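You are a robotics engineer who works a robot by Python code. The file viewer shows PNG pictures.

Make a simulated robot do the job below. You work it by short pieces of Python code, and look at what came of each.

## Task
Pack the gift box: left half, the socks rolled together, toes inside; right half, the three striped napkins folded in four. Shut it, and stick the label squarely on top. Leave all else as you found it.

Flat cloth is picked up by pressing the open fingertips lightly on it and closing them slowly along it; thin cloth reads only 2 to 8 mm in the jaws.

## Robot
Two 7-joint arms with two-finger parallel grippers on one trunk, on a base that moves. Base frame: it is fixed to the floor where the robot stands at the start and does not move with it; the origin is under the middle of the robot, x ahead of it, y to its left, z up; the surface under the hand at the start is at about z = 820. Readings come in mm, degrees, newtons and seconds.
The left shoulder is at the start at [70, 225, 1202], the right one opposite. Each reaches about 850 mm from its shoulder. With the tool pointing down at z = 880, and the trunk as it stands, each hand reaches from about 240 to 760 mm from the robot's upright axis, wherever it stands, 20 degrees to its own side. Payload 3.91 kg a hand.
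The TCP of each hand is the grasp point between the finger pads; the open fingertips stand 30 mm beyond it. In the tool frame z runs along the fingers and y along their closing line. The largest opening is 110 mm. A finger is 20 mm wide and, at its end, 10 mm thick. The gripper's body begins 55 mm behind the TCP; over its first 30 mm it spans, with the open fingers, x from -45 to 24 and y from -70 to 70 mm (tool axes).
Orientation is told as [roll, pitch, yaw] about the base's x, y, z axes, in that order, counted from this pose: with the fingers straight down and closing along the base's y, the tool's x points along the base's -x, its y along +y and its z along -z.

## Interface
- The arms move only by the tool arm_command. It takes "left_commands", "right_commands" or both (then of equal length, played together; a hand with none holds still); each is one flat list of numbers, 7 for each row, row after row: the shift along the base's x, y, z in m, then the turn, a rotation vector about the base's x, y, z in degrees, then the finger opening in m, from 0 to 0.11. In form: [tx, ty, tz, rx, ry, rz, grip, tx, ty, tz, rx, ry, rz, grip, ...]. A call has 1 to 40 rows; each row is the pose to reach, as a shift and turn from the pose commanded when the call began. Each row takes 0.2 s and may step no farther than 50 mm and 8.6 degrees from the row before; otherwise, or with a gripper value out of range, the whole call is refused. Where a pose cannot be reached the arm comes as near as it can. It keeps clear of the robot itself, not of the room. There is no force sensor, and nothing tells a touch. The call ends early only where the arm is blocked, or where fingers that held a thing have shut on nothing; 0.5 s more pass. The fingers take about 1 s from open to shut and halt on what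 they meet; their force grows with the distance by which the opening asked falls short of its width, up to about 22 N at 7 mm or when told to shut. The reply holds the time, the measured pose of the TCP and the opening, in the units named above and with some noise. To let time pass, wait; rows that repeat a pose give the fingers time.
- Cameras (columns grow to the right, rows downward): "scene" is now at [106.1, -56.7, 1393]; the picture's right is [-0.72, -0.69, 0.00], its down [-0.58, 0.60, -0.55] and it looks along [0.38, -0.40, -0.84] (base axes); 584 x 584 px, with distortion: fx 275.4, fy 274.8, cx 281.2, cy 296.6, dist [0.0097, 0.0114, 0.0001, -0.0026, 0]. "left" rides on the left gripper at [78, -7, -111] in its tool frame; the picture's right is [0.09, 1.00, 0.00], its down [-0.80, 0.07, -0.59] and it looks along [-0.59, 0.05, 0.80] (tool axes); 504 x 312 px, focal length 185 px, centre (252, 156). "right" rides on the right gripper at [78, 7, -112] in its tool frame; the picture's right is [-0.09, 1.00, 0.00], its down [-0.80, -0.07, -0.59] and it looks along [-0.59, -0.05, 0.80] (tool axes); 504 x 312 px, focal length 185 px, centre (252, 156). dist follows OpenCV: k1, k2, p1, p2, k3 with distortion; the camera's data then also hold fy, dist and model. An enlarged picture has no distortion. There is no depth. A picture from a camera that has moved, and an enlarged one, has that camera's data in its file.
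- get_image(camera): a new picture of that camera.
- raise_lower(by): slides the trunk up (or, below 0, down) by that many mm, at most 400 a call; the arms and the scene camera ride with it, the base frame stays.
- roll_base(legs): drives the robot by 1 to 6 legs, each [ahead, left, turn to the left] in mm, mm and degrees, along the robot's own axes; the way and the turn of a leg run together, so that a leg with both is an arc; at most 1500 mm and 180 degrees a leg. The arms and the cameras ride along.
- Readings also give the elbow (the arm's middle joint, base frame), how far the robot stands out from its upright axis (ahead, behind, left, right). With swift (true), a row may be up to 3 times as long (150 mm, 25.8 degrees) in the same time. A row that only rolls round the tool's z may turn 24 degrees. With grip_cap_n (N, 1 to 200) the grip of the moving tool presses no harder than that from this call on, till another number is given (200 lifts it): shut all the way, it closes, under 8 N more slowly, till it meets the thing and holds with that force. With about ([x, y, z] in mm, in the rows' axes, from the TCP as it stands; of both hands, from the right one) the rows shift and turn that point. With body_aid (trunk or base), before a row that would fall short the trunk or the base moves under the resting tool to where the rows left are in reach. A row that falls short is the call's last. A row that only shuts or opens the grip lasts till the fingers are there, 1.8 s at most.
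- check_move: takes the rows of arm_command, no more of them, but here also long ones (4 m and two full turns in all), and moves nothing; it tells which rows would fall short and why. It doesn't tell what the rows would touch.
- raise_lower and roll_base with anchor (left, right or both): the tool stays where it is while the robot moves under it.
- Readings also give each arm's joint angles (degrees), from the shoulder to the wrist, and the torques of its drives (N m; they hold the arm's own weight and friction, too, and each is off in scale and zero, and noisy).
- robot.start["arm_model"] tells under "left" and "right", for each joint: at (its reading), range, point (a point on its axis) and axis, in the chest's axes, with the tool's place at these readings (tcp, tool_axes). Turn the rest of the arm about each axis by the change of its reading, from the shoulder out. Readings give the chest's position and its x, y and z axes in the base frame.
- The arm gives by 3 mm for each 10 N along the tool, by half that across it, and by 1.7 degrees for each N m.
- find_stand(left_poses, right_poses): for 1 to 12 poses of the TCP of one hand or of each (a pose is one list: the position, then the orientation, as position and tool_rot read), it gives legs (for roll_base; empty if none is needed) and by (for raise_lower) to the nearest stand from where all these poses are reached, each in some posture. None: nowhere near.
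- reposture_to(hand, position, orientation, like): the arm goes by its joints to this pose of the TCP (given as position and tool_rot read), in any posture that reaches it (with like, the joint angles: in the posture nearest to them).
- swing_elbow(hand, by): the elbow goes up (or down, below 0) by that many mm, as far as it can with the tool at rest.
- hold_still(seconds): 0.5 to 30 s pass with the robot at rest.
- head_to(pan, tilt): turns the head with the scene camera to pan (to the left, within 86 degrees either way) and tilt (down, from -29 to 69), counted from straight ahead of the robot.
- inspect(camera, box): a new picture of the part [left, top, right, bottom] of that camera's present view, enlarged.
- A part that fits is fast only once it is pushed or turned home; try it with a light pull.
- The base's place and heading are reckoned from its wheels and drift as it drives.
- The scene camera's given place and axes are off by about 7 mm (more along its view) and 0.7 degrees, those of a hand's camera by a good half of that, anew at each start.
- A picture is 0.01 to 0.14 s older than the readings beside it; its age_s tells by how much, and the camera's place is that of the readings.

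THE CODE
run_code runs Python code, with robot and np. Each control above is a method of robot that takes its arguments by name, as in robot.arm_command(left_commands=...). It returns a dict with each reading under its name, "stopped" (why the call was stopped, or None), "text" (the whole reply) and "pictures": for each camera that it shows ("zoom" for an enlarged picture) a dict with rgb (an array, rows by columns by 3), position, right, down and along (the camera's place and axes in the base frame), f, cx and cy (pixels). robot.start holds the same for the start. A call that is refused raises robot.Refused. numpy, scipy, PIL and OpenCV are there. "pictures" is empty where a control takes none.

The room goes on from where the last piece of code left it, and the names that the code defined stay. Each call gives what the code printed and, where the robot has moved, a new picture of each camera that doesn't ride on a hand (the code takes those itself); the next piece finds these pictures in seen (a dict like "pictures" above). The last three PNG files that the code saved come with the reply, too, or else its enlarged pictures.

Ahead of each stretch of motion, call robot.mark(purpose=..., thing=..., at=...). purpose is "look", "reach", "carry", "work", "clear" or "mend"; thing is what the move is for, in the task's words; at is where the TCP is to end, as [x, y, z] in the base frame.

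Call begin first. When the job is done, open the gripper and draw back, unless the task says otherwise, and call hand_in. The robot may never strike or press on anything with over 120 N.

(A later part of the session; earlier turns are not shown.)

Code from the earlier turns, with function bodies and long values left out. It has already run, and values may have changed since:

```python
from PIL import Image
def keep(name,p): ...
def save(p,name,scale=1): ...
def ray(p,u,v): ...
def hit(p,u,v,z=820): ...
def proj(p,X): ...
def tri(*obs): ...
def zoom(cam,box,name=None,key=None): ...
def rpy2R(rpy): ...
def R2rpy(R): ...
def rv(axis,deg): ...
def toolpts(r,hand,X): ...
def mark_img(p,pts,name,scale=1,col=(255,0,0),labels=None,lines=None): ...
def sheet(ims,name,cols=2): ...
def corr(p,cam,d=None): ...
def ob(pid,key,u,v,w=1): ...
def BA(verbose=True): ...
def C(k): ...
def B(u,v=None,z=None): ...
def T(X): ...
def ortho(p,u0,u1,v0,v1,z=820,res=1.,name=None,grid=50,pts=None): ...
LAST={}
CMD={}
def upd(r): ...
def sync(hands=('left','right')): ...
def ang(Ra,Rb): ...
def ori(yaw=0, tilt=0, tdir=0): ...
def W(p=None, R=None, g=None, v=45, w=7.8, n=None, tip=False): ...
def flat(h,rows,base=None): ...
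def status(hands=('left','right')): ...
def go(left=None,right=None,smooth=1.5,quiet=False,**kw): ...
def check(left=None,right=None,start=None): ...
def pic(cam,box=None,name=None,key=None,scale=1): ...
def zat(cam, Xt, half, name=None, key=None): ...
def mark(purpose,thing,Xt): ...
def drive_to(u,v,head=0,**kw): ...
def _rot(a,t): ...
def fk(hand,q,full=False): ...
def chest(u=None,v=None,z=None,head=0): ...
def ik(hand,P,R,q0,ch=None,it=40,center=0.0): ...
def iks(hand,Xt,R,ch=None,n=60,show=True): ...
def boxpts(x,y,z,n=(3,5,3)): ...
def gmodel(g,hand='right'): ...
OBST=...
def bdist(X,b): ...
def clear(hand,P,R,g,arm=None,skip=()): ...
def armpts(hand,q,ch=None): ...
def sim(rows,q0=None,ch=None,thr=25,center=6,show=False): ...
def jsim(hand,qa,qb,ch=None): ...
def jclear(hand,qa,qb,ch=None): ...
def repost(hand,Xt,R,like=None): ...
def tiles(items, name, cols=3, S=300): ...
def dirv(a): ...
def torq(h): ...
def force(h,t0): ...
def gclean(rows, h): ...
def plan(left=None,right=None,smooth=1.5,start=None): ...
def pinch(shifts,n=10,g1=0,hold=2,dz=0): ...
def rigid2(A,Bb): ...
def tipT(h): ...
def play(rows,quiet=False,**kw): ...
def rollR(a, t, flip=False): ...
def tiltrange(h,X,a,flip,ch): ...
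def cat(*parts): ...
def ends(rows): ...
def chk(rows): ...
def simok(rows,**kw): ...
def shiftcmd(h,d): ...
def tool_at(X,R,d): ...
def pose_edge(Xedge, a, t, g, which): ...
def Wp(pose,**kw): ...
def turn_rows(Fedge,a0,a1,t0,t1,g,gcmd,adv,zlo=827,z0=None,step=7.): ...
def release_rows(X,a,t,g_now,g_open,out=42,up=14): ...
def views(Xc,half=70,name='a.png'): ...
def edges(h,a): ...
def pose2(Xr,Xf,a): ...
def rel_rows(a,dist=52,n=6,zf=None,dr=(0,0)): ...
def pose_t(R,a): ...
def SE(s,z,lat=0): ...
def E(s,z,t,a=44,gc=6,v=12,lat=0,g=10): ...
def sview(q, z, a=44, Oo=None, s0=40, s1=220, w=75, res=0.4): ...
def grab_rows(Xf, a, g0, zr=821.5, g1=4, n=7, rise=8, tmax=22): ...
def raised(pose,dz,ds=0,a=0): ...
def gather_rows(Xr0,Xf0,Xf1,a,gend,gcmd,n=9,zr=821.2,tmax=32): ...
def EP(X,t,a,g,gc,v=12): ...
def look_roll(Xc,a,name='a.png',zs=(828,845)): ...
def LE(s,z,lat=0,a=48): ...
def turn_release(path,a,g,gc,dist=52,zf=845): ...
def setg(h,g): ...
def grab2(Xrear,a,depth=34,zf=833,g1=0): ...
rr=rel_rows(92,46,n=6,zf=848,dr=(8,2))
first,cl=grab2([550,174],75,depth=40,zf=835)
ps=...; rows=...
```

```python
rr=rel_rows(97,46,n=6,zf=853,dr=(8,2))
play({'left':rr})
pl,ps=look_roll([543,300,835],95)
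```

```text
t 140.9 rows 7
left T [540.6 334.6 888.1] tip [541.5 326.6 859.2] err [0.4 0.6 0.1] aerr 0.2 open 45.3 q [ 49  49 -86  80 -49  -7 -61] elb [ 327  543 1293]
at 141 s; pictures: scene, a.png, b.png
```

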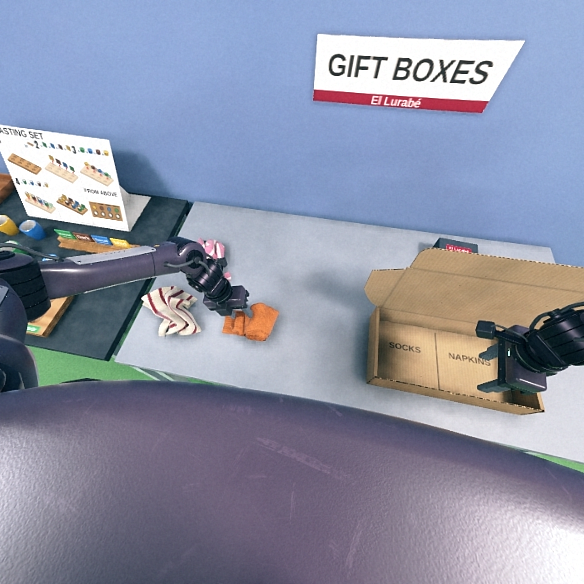

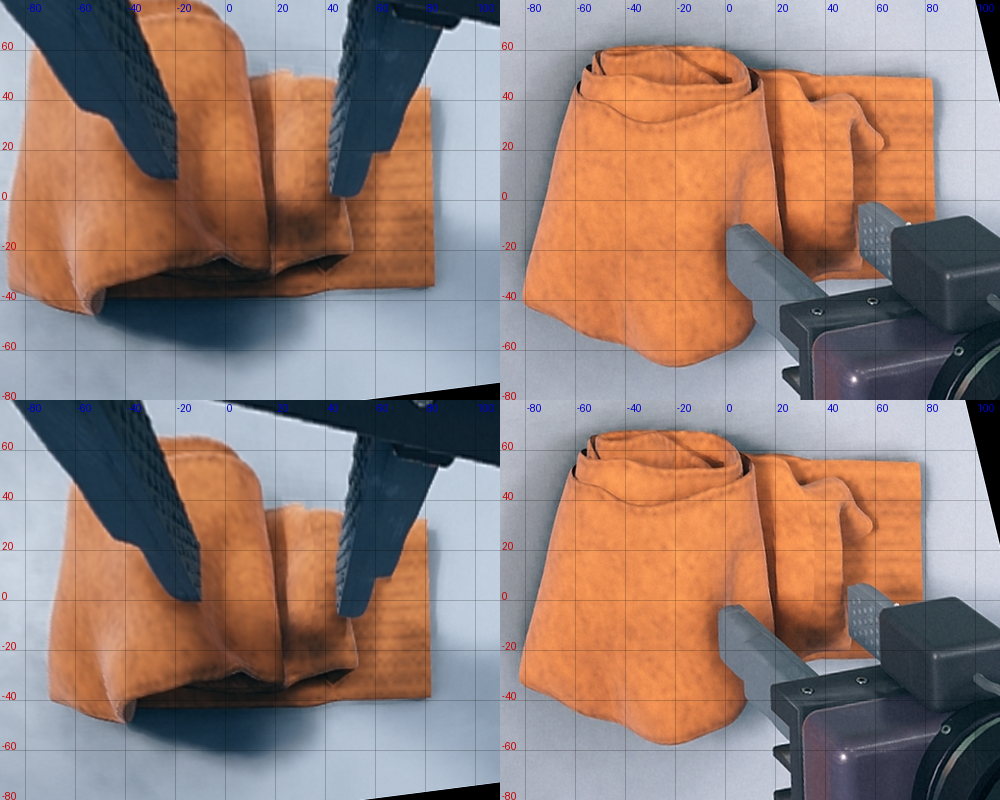

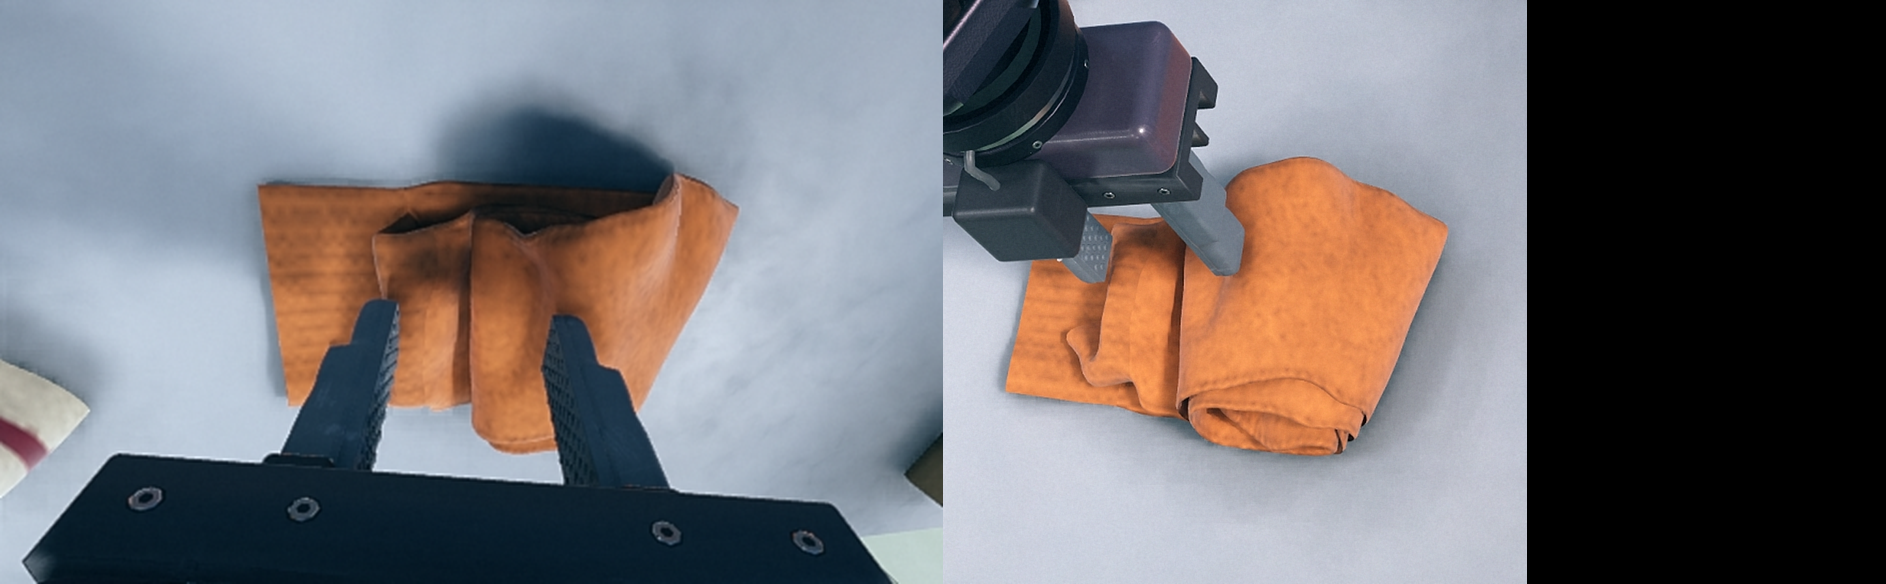

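```python
first,cl=grab2([546,233],84,depth=44,zf=838)
rows=plan([Wp(raised(CMD['left'],14),v=10),Wp(raised(first,38),v=22,n=2.5),Wp(first,v=10)])
rows=cat(rows,{'left':cl}); simok(rows)
mark('work','the socks',T(cl[-1][0]))
play(rows,grip_cap_n=11)
pic('left',[100,30,404,218],'a.png')
if LAST['left_opening']>5:
    rows=plan([EP([548,285,863],-3,87,12,0,v=14),EP([543,318,885],10,92,12,0,v=14),EP([538,352,879],25,96,12,0,v=14),EP([535,372,862],38,98,12,0,v=10)]); simok(rows)
    mark('work','the socks',T(rows['left'][-1][0]))
    play(rows)
    pic('left',[80,10,424,223],'b.png');ps=zat('scene',[535,350,835],100,'c.png')
```

```text
left rows 21 ikerr 0.0 qmin [  49   10 -101   54  -73  -35  -61] qmax [ 59  49 -85  82 -50  -7 -44] 
   near {('finger', 'table'): (3, 11)}
t 147.0 rows 21
left T [549.  260.3 864.4] tip [550.1 271.4 836.6] err [0.1 0.2 0.8] aerr 0.3 open 12.7 q [  56   13 -100   58  -73  -36  -47] elb [ 410  378 1263]
left rows 14 ikerr 0.0 qmin [ 42  15 -99  60 -71 -34 -73] qmax [ 57  56 -83  83 -39  24 -48] 
   near {('finger', 'table'): (18, 0)}
t 150.7 rows 14
left T [532.5 385.9 889.5] tip [535.3 367.6 865.9] err [-0.6  0.3  0.2] aerr 0.3 open 12.1 q [ 42  57 -83  71 -38  24 -73] elb [ 289  569 1298]
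at 151 s; pictures: scene, a.png, b.png, c.png
```

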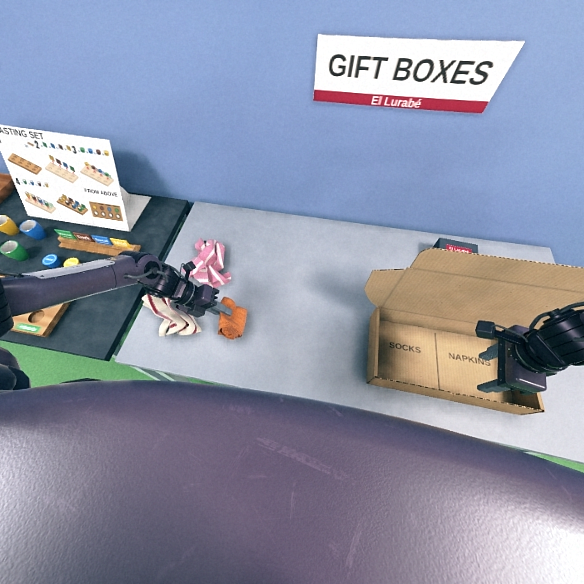

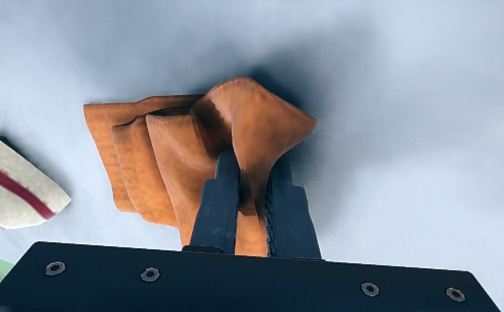

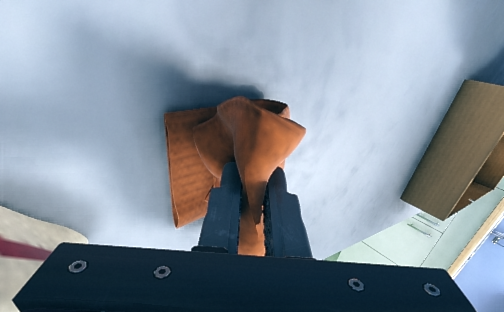

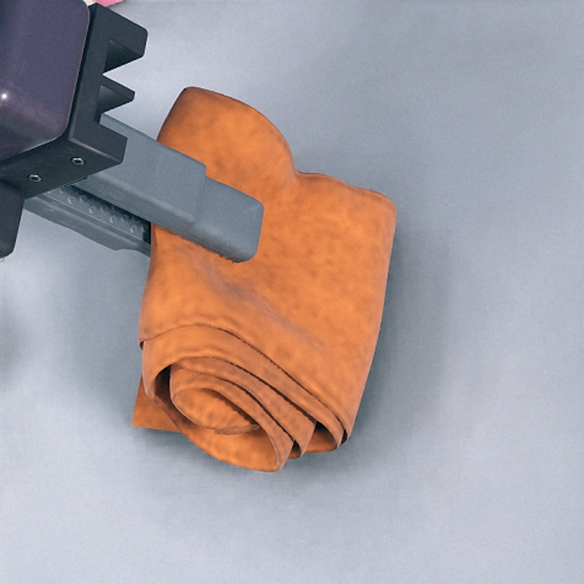

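```python
rr=rel_rows(98,48,n=6,zf=858,dr=(8,3))
play({'left':rr})
pl,ps=look_roll([536,355,835],95)
```

```text
t 153.2 rows 7
left T [530.2 403.3 894.6] tip [531.3 394.9 865.8] err [-0.3 -0.1  0.6] aerr 0.2 open 51.8 q [ 48  57 -86  80 -48  -1 -66] elb [ 301  571 1313]
at 153 s; pictures: scene, a.png, b.png
```

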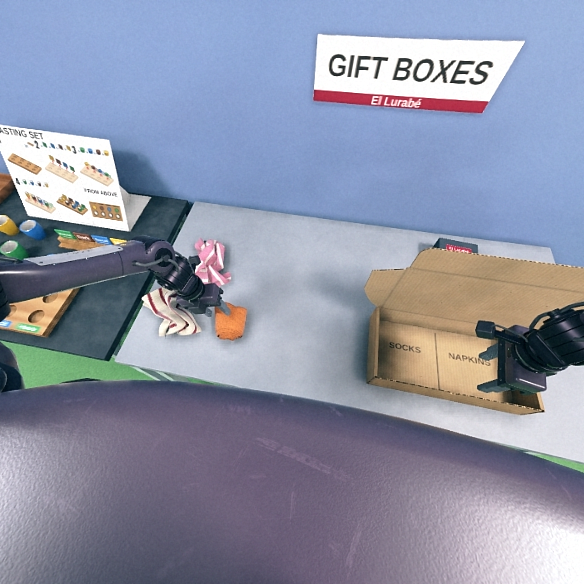

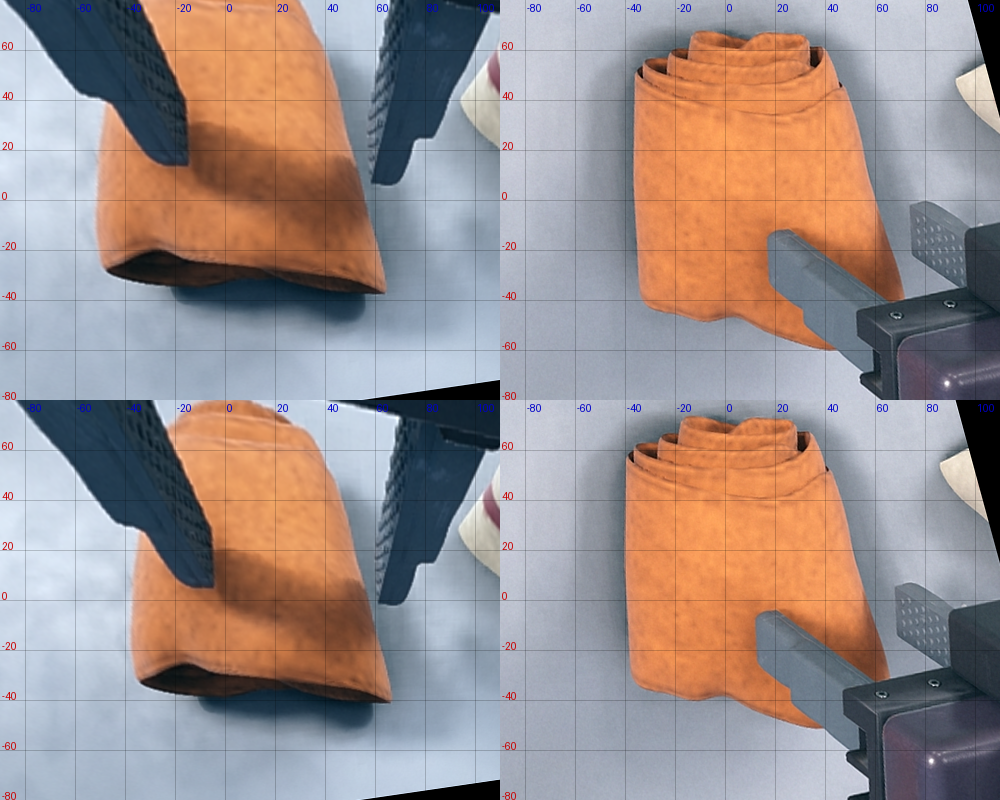

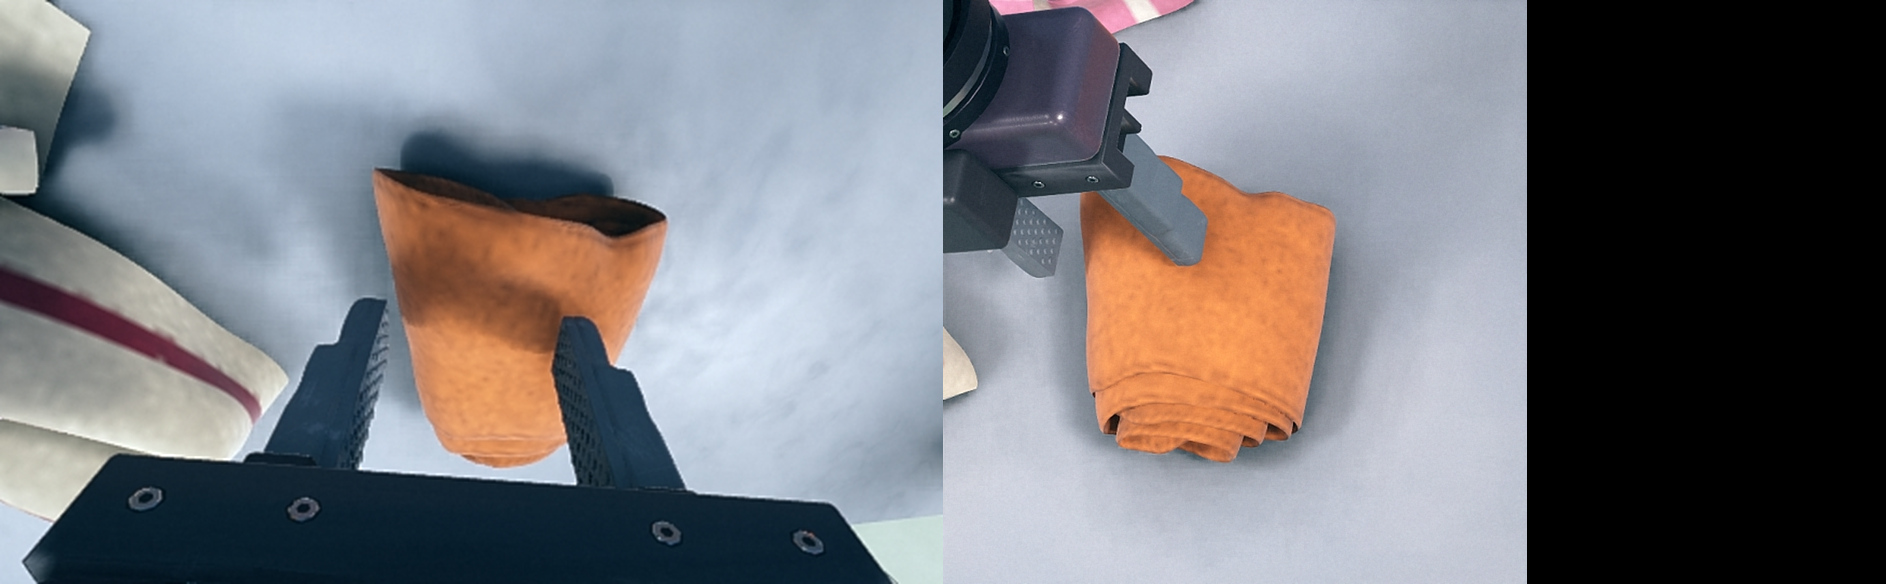

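```python
Oo=np.array([536,355,0.]); a=97
Cc=Oo+dirv(95)*8+dirv(185)*14
Rv=rollR(a,0)
rows=plan([Wp(raised(CMD['left'],8),v=10),W(Cc+[0,0,876],Rv,108,v=20,n=3.5,tip=True),W(Cc+[0,0,821.5],v=14,tip=True)])
st_=dict(CMD); CMD['left']=rows['left'][-1]; cl=pinch({'left':dirv(a)*-6},n=9,g1=26,hold=2); CMD.update(st_)
rows=cat(rows,cl); simok(rows)
mark('reach','the rolled socks',Cc+[0,0,851])
play(rows,grip_cap_n=10)
pic('left',[80,10,424,223],'a.png')
mark('carry','the rolled socks',[500,330,990])
go([W(tipT('left')+[0,0,50],v=15,tip=True)])
pic('left',[80,10,424,223],'b.png');ps=zat('scene',[522,358,875],100,'c.png')
```

```text
left rows 21 ikerr 0.0 qmin [ 47  42 -89  75 -60 -23 -66] qmax [ 52  57 -85  85 -49  -1 -53] 
   near {('finger', 'table'): (4, 20)}
t 161.6 rows 21
left T [522.1 355.7 852.7] tip [522.  355.7 822.7] err [-0.  -0.   1.2] aerr 0.1 open 27.9 q [ 50  43 -91  76 -53 -20 -56] elb [ 344  519 1280]
t 163.6 rows 5
left T [521.6 357.3 902.9] tip [521.6 357.3 872.9] err [-0.5  1.5  1.4] aerr 0.1 open 27.6 q [ 53  48 -89  86 -60 -22 -52] elb [ 338  539 1302]
at 164 s; pictures: scene, a.png, b.png, c.png
```

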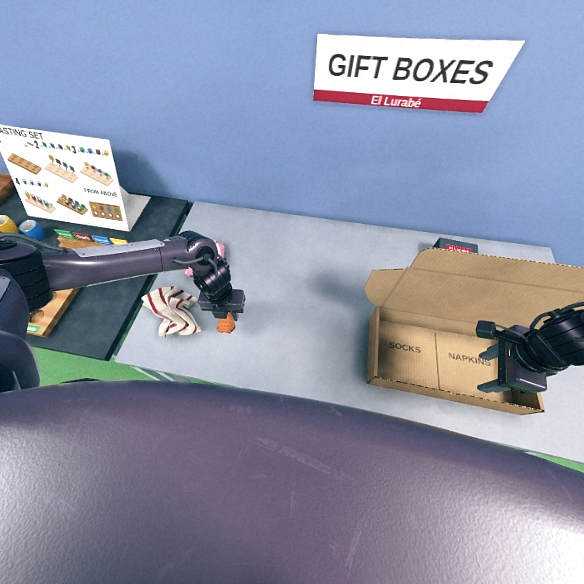

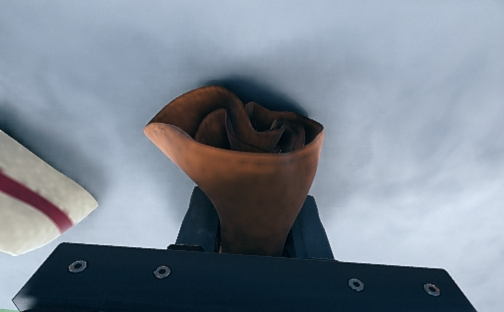

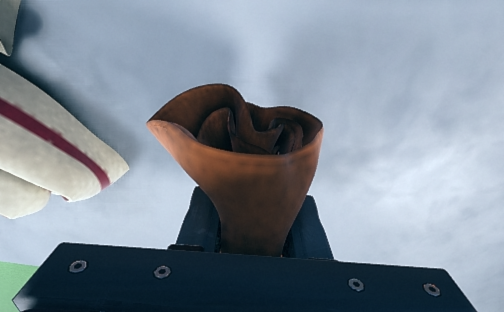

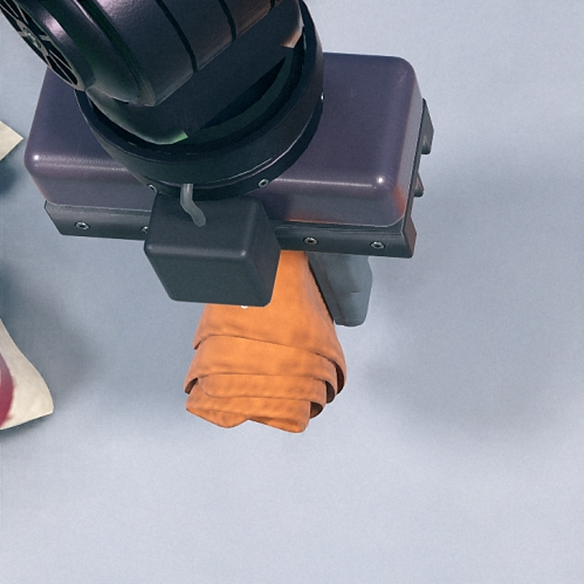

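```python
s0=C('s0'); print('cabinet',[np.round(T(hit(s0,u,v,z))) for u,v,z in((440,235,0),(475,215,0),(528,78,900),(560,90,900))])
rows=plan([W([515,340,930],rollR(120,0),v=30,tip=True),W([520,235,950],rollR(180,0),v=30,tip=True)]); simok(rows)
mark('carry','the rolled socks',[526,-160,856])
play(rows)
r=drive_to(100,-295); status()
upd(robot.head_to(pan=-5,tilt=58))
pl=pic('left',name='a.png',scale=2); ps=zat('scene',[530,-250,860],260,'b.png')
```

```text
cabinet [array([  782., -1652.,     0.]), array([  796., -2019.,     0.]), array([  787., -1533.,   900.]), array([  655., -1523.,   900.])]
left rows 13 ikerr 0.0 qmin [ 53  34 -99  86 -72 -23 -48] qmax [ 69  50 -86  96 -61 -19  58] 
   near {}
t 166.7 rows 13
left T [520.2 235.  980.8] tip [520.1 235.1 950.8] err [ 0.2 -0.   0.8] aerr 0.4 open 26.7 q [ 66  35 -94  95 -74 -21  57] elb [ 401  485 1326]
base [  96.2 -296.8    0. ] -0.2 None [510.0, 260.0, 450.0, 590.0]
left T [ 519.6 -164.3  981.2] tip [ 519.5 -164.1  951.2] err [0. 0. 0.] aerr 0.0 open 26.7 q [ 66  35 -94  95 -74 -21  57] elb [ 401   87 1326]
right T [ 446.6 -660.9 1029.2] tip [ 446.7 -660.8  999.2] err [0. 0. 0.] aerr 0.0 open 62.0 q [  92   80 -121  115  -63  -11 -138] elb [ 235 -811 1424]
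at 182 s; pictures: scene, a.png, b.png
```

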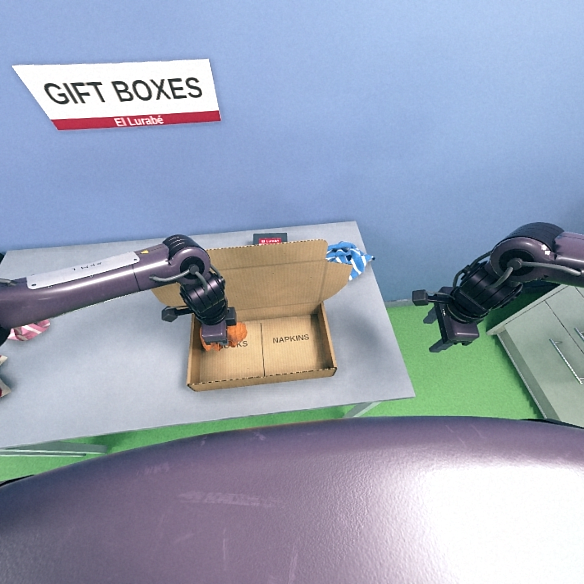

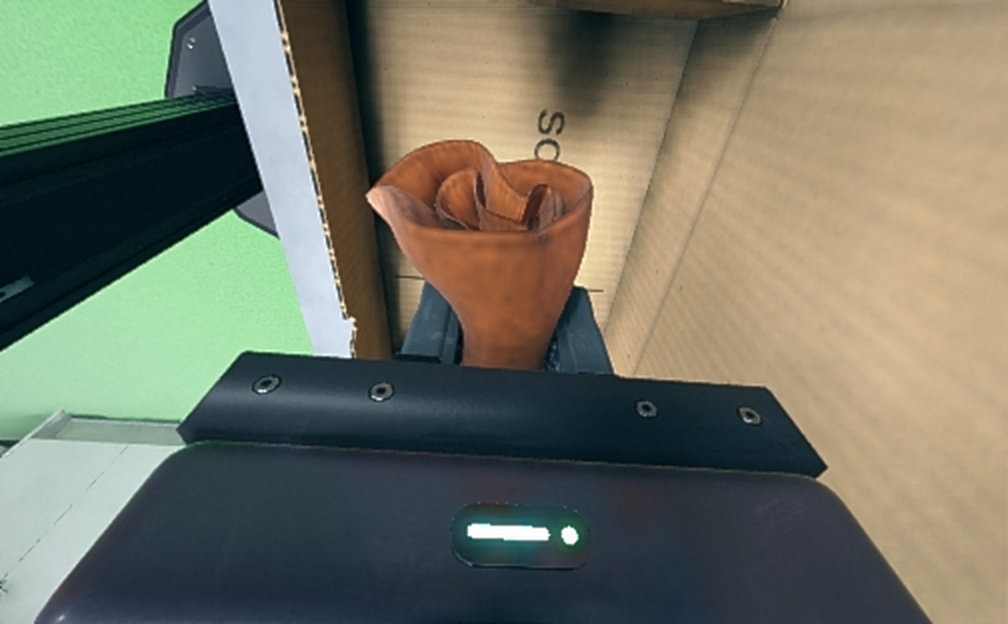

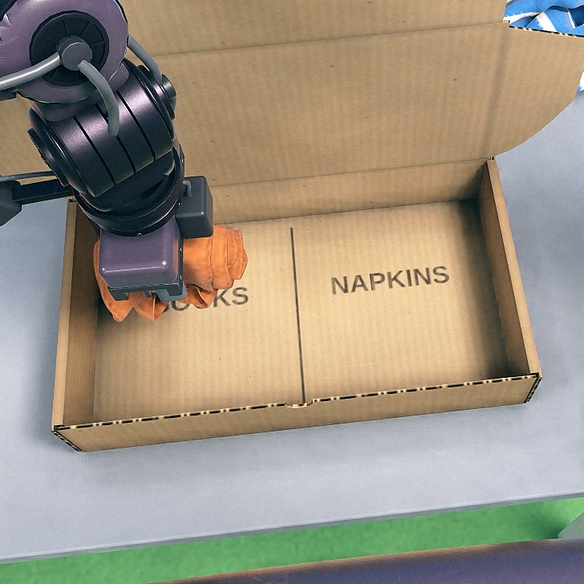

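```python
for n,uv,z in(('FLt',(52,428),898),('FRt',(542,376),898),('BLt',(70,200),898),('BRt',(495,158),898),('divB',(292,228),823),('divF',(303,400),823),('FLb',(78,452),820),('FRb',(529,402),820),('inBR',(476,198),823),('inFL',(95,420),823)): print(n,np.round(T(hit(ps,*uv,z)),1))
print(T(tri((ps,292,228),(pl,301.5,145.5))[0]))
Pc=np.array([530,-166,0.])
rows=plan([W(Pc+[0,0,900],v=20,tip=True),W(Pc+[0,0,840],v=20,tip=True),W(Pc+[0,0,827],v=8,tip=True)]); simok(rows,thr=40)
mark('carry','the rolled socks',Pc+[0,0,857])
play(rows)
mark('clear','the rolled socks',Pc+[0,0,990])
play(pinch({'left':[0,0,0]},n=7,g1=98,hold=1))
pl=pic('left',name='a.png',scale=2); ps=zat('scene',[530,-170,850],130,'b.png')
```

```text
FLt [421.6 -59.7 898. ]
FRt [ 422.  -448.8  898. ]
BLt [624.1 -60.4 898. ]
BRt [ 625.6 -447.7  898. ]
divB [ 611.7 -254.1  823. ]
divF [ 444.  -253.3  823. ]
FLb [420.7 -58.2 820. ]
FRb [ 422.4 -449.9  820. ]
inBR [ 624.8 -437.2  823. ]
inFL [445.6 -72.2 823. ]
[ 612.81 -253.98  820.68]
left rows 9 ikerr 0.0 qmin [  57   25 -102   71  -72  -21   43] qmax [ 68  34 -97  93 -57 -19  57] 
   near {('finger', 'table'): (9, 8), ('body', 'wallF'): (34, 8), ('body', 'wallB'): (27, 8), ('body', 'lid'): (21, 3), ('body', 'flaps'): (20, 3), ('wrist', 'lid'): (36, 3), ('wrist', 'flaps'): (35, 4), ('arm', 'lid'): (17, 4), ('arm', 'flaps'): (20, 8)}
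t 184.0 rows 9
left T [ 529.6 -165.6  857.6] tip [ 529.5 -165.4  827.6] err [-0.5  0.7  0.6] aerr 0.1 open 27.0 q [ 56  26 -99  72 -57 -22  42] elb [ 396   44 1272]
t 186.2 rows 8
left T [ 530.4 -165.2  857.4] tip [ 530.3 -165.   827.4] err [0.3 1.  0.4] aerr 0.1 open 97.7 q [ 56  26 -99  72 -57 -22  42] elb [ 396   44 1272]
at 186 s; pictures: scene, a.png, b.png
```

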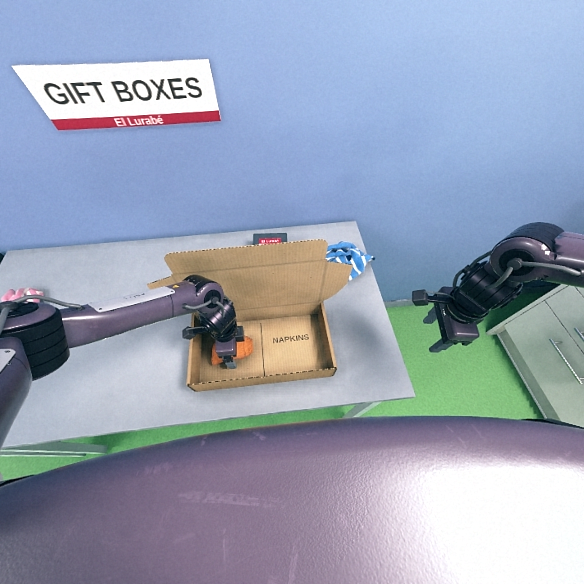

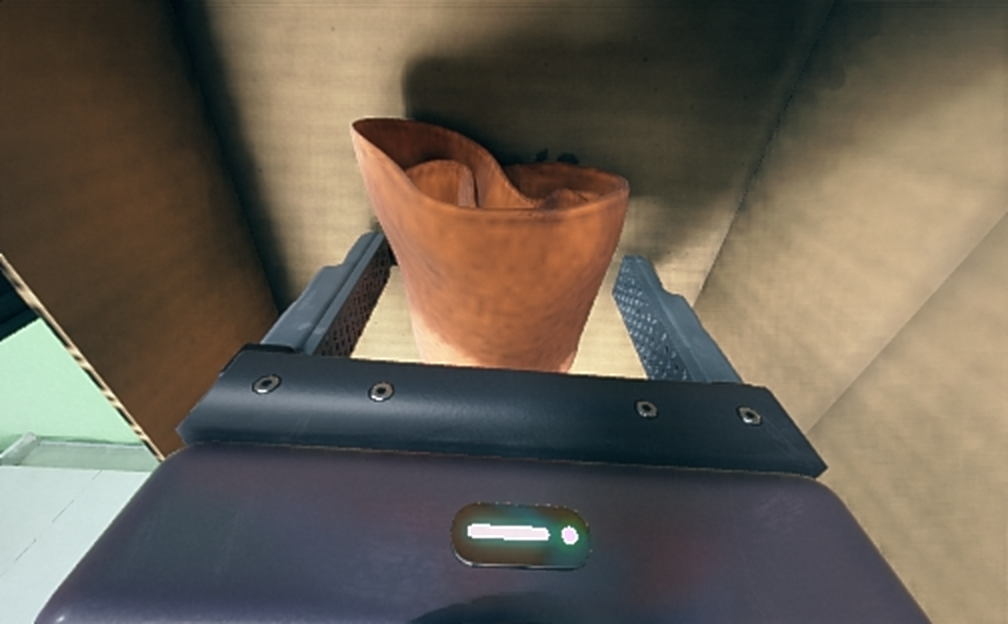

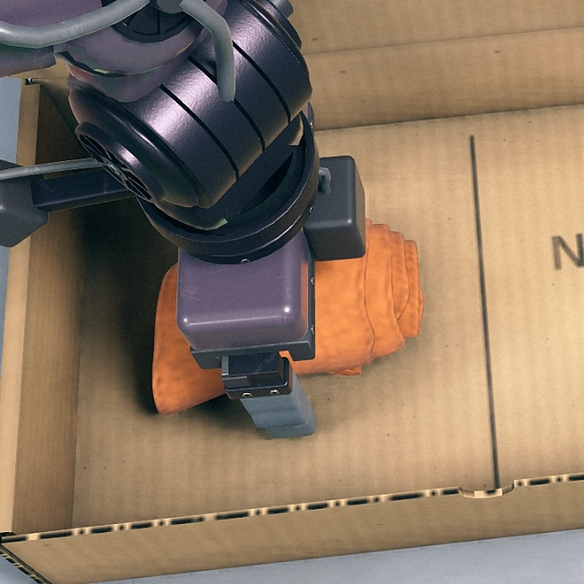

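```python
rows=plan([W([528,-166,930],v=25,tip=True),W([470,-20,1000],ori(225),60,tip=True),W([450,60,1020],ori(190),tip=True)]); simok(rows,thr=30)
play(rows)
s2=C('s2'); print('leg',T(hit(s2,463,580,0)),T(hit(s2,475,583,0)),'left leg',T(hit(C('s1'),226,435,0)))
zat('scene',[530,-170,850],130,'a.png')
pb=zat('scene',[830,-590,840],140,'b.png',key='blue0')
pr=pic('right',name='c.png',scale=2,key='blue0r')
```

```text
left rows 16 ikerr 0.0 qmin [  56   26 -106   72  -70  -23  -46] qmax [ 81  80 -95 116 -58 -12  52] 
   near {('finger', 'table'): (17, 0), ('finger', 'wallB'): (29, 0), ('finger', 'lid'): (27, 0), ('finger', 'flaps'): (26, 0), ('body', 'lid'): (22, 1), ('body', 'flaps'): (21, 1), ('arm', 'lid'): (15, 2), ('arm', 'flaps'): (21, 0)}
t 190.5 rows 16
left T [ 450.1   60.9 1049.3] tip [ 450.    60.8 1019.3] err [ 0.1  0.9 -0.7] aerr 0.4 open 59.5 q [ 75  81 -98 116 -70 -12 -46] elb [ 232  224 1411]
leg [ 396.59 -647.27    0.  ] [ 386.81 -684.2     0.  ] left leg [380.26 628.41   0.  ]
at 191 s; pictures: scene, a.png, b.png, c.png
```

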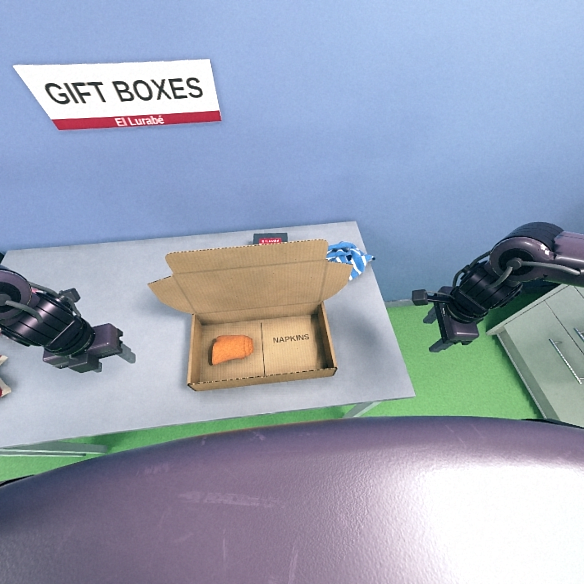

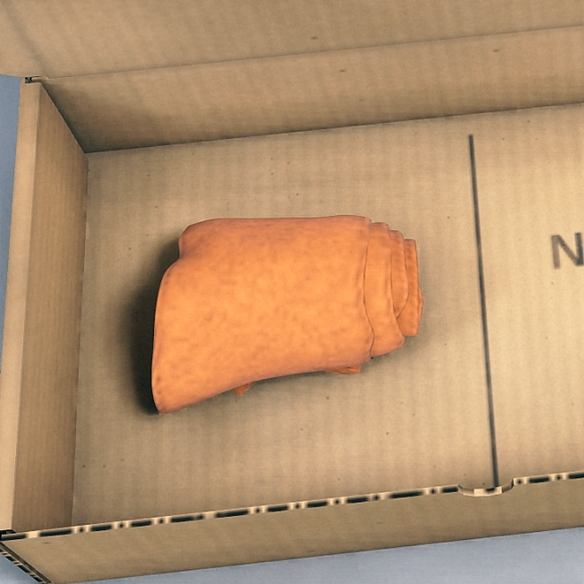

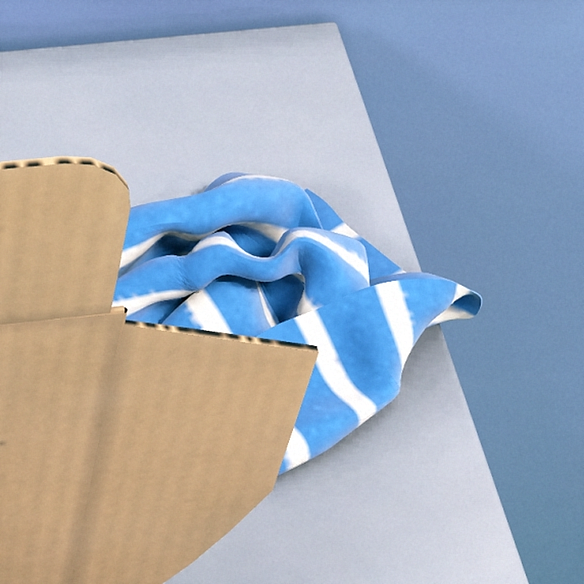

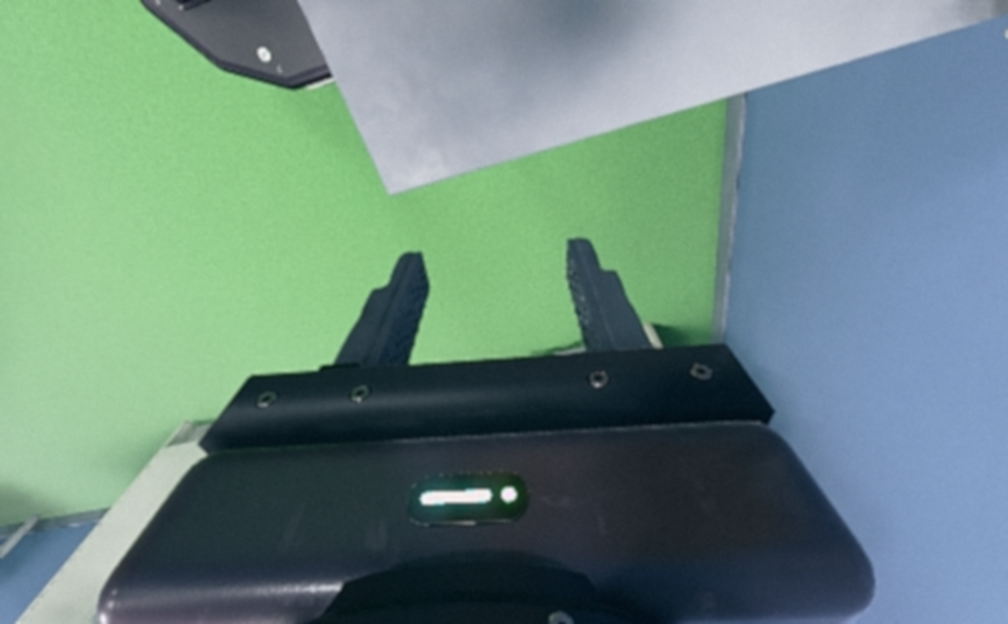

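```python
mark('reach','the blue striped napkin',[720,-630,980])
r=upd(robot.raise_lower(by=-170,anchor='both')); print(r['stopped'],r['chest position']); sync(); status()
Rb=ori(180,36,0)
rows=plan(None,[W([580,-660,1010],ori(215,15,0),45),W([715,-630,985],Rb,45)]); simok(rows,thr=60)
play(rows)
pr=pic('right',name='a.png',scale=2,key='blue1r')
pb=zat('scene',[830,-590,840],140,'b.png',key='blue1')
ortho(pr,660,960,-740,-400,z=835,res=0.4,grid=20,name='c.png')
```

```text
None [13.0, -309.4, 1365.0]
left T [ 450.2   60.7 1050.4] tip [ 450.1   60.5 1020.4] err [0. 0. 0.] aerr 0.0 open 59.5 q [ 82  84 -92 122 -82  -6 -42] elb [ 219  228 1357]
right T [ 446.7 -658.7 1030.3] tip [ 446.9 -658.7 1000.3] err [0. 0. 0.] aerr 0.0 open 62.0 q [  96   84 -111  120  -76   -7 -135] elb [ 213 -815 1363]
right rows 13 ikerr 0.0 qmin [  69   59 -110   85  -75  -22 -134] qmax [ 94  83 -92 118 -34  -7 -75] 
   near {('body', 'flaps'): (54, 12)}
t 195.2 rows 13
right T [ 714.9 -630.   984.1] tip [ 732.5 -629.9  959.8] err [-0.1  0.  -0.9] aerr 0.4 open 45.0 q [  81   58 -108   87  -31  -19  -68] elb [ 334 -765 1329]
at 195 s; pictures: scene, a.png, b.png, c.png
```

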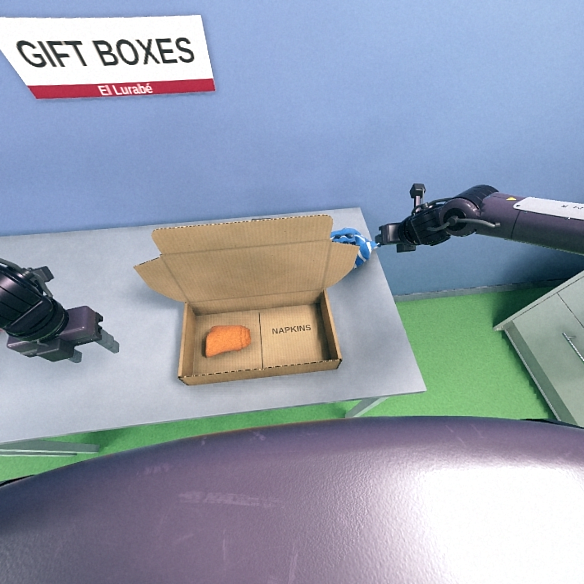

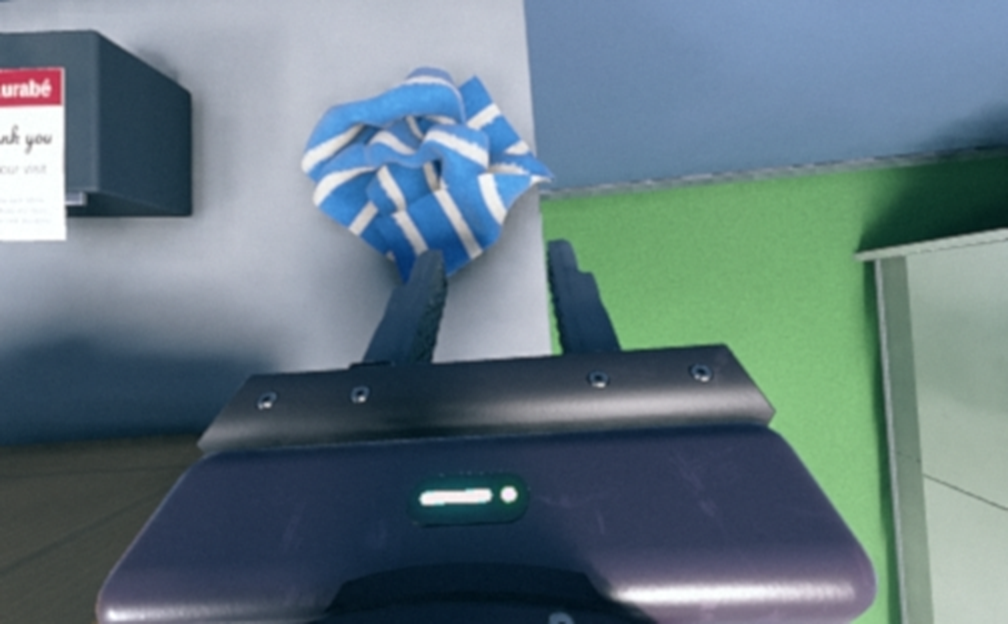

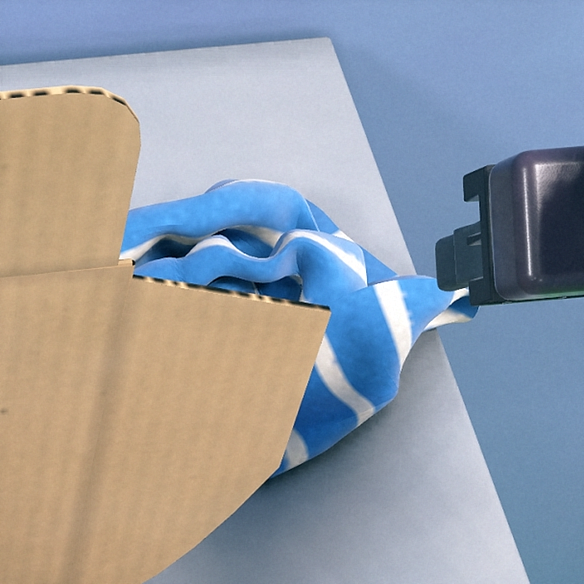

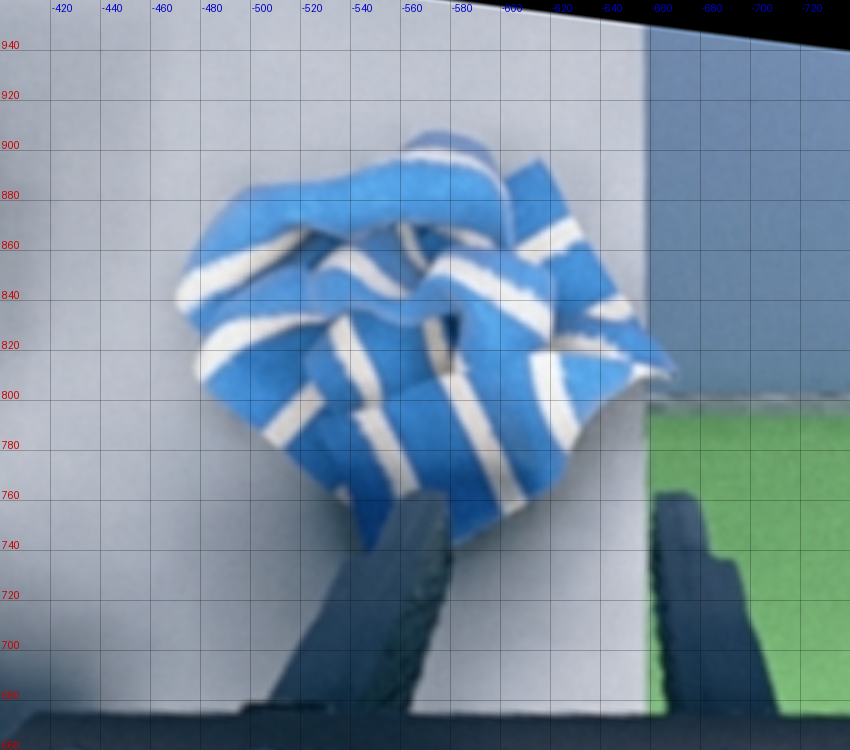

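```python
OBST['disp']=([770,-385,818],[930,-200,960])
Rb=ori(69,8,60)
rows=plan(None,[W([730,-600,940],ori(125,18,20),40,tip=True),W([735,-566,895],Rb,38,tip=True)]); simok(rows,thr=60)
mark('reach','the blue striped napkin',[735,-560,851])
play(rows)
pr=pic('right',name='a.png',scale=2,key='blue2r'); pz=pic('right',[170,40,370,164],'b.png')
ortho(pz,680,820,-640,-480,z=823,res=0.25,grid=20,name='c.png')
```

```text
right rows 17 ikerr 0.0 qmin [  70   19 -105   22  -69  -19  -67] qmax [ 79  58 -82  85 -33   1  22] 
   near {('body', 'flaps'): (36, 14)}
t 199.7 rows 17
right T [ 733.1 -569.6  924.4] tip [ 735.2 -566.1  894.7] err [ 0.2 -0.  -0.3] aerr 0.2 open 37.8 q [ 71  21 -83  26 -69  -1  23] elb [ 436 -608 1271]
at 200 s; pictures: scene, a.png, b.png, c.png
```

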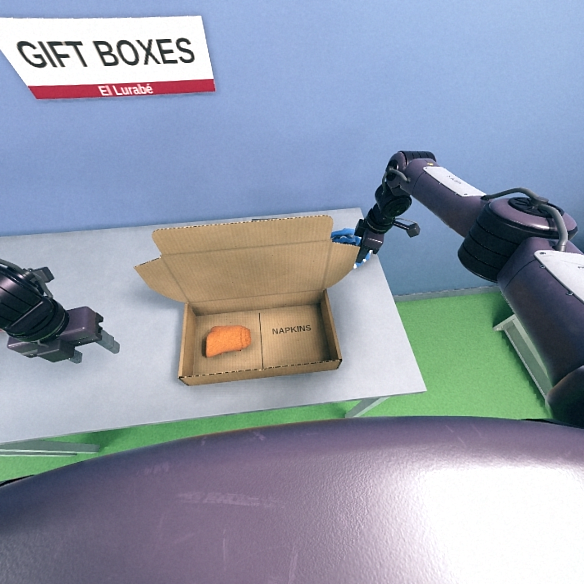

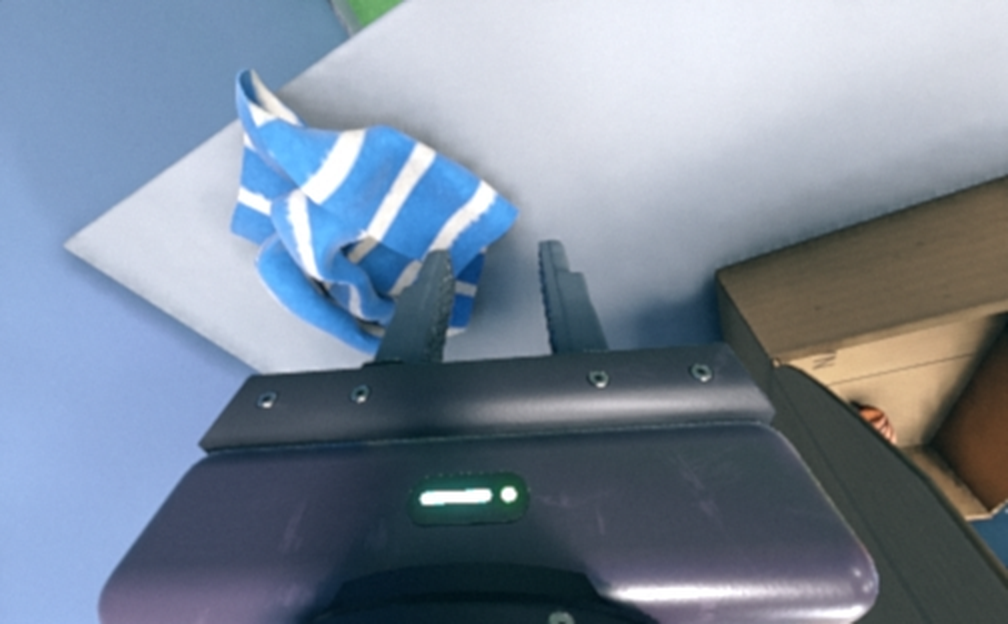

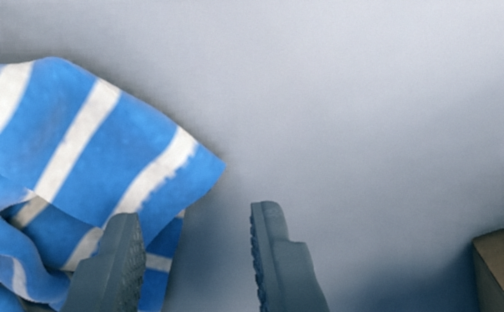

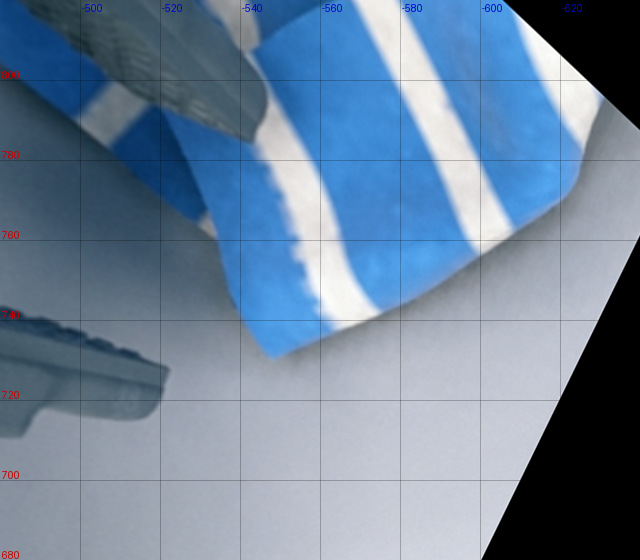

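```python
q=zat('right',[750,-555,825],40,key='bz'); im=Image.fromarray(q['rgb']).resize((1008,624),Image.LANCZOS); im.save('a.png')
b1=C('blue1r'); ortho(b1,700,830,-640,-480,z=823,res=0.25,grid=20,name='b.png')
pz=C(pz['key'])
def at_ortho(q,uv,z): return proj(q,B(uv[0],uv[1],z))[0]
for nm,x1,x2 in(('stripe2 end',(757,-605),(759,-603)),('lower stripe',(783,-510),(785,-503))):
    print(nm,T(tri((b1,*at_ortho(b1,x1,835)),(pz,*at_ortho(pz,x2,823)))[0]))
```

```text
stripe2 end [ 758.51 -603.55  824.62]
lower stripe [ 784.99 -504.55  824.27]
at 200 s; pictures: a.png, b.png
```

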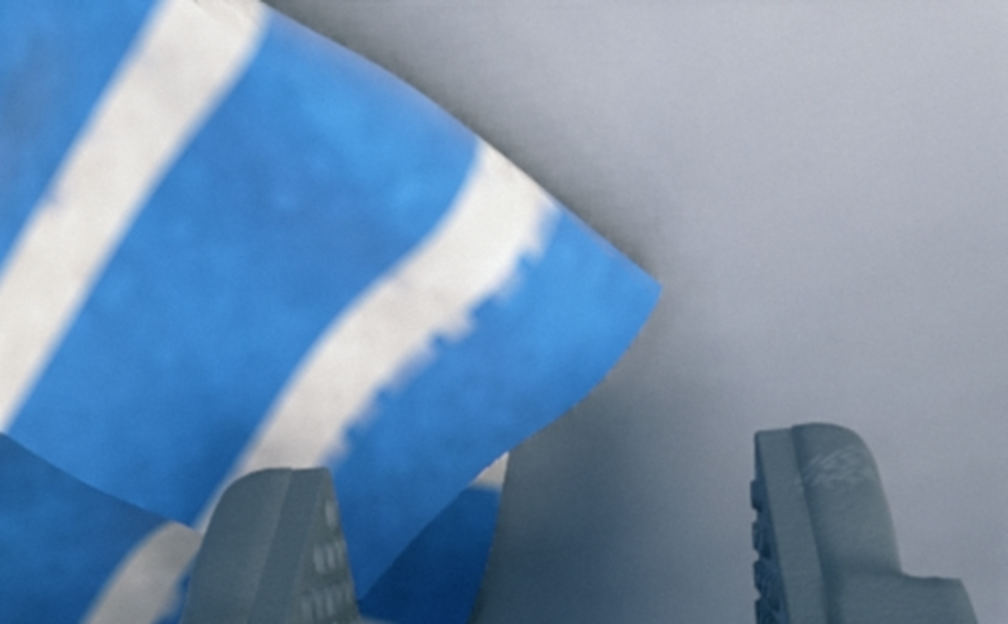

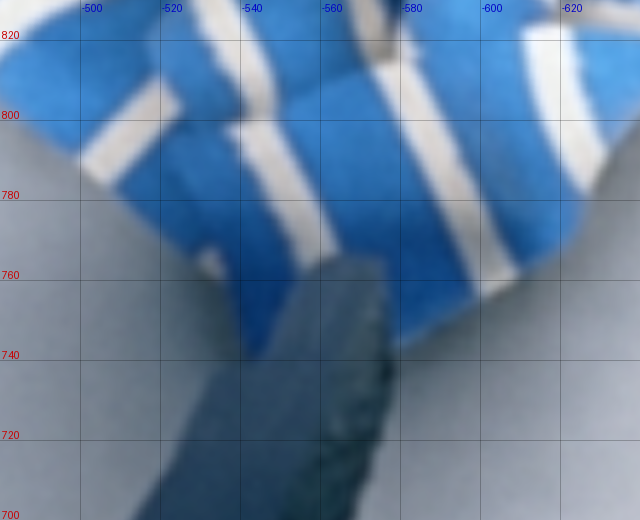

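```python
r=upd(robot.raise_lower(by=-85,anchor='right')); print(r['stopped'],r['chest position']); sync()
def corner_rows(h,corner,a_in,bite,yaw=None,gap=7,z=819.6,tilt=0,n=6,R=None):
    # a_in: direction from the corner into the cloth; the inner finger stays at `bite`
    g0=bite+gap; c=np.array([corner[0],corner[1],0.])+dirv(a_in)*(bite-g0/2)
    R=ori(yaw) if R is None else R
    return c,g0,R
def close_rows(state,a_in,g0,n=6,hold=3,gend=2):
    P,R,_=state; out=[]
    for i in range(1,n+hold+1):
        f=min(1,i/n); f2=np.clip((i-1.2)/n,0,1); out.append((P+B(dirv(a_in)*(g0-gend)/2*f2),R,g0*(1-f)))
    return out
c,g0,R=corner_rows('right',(730.5,-549),-21,21,69)
rows=plan(None,[W(c+[0,0,840],R,g0,v=20,tip=True),W(c+[0,0,820.3],v=7,tip=True)]); simok(rows,thr=40)
t0=torq('right')
play(rows,grip_cap_n=200)
pic('right',[170,60,350,171],'a.png')
```

```text
None [14.9, -309.0, 1277.0]
right rows 8 ikerr 0.0 qmin [  78    8 -123   17  -77    0   30] qmax [ 79  27 -85  40 -65  28  42] 
   near {('finger', 'table'): (2, 7), ('arm', 'lid'): (36, 7), ('arm', 'flaps'): (-10, 7)}
t 203.4 rows 8
right T [ 739.1 -550.9  852.1] tip [ 739.2 -551.   822.1] err [2.1 0.6 1.8] aerr 0.3 open 27.6 q [  76    5 -116   12  -69   23   35] elb [ 454 -530 1197]
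at 203 s; pictures: scene, a.png
```

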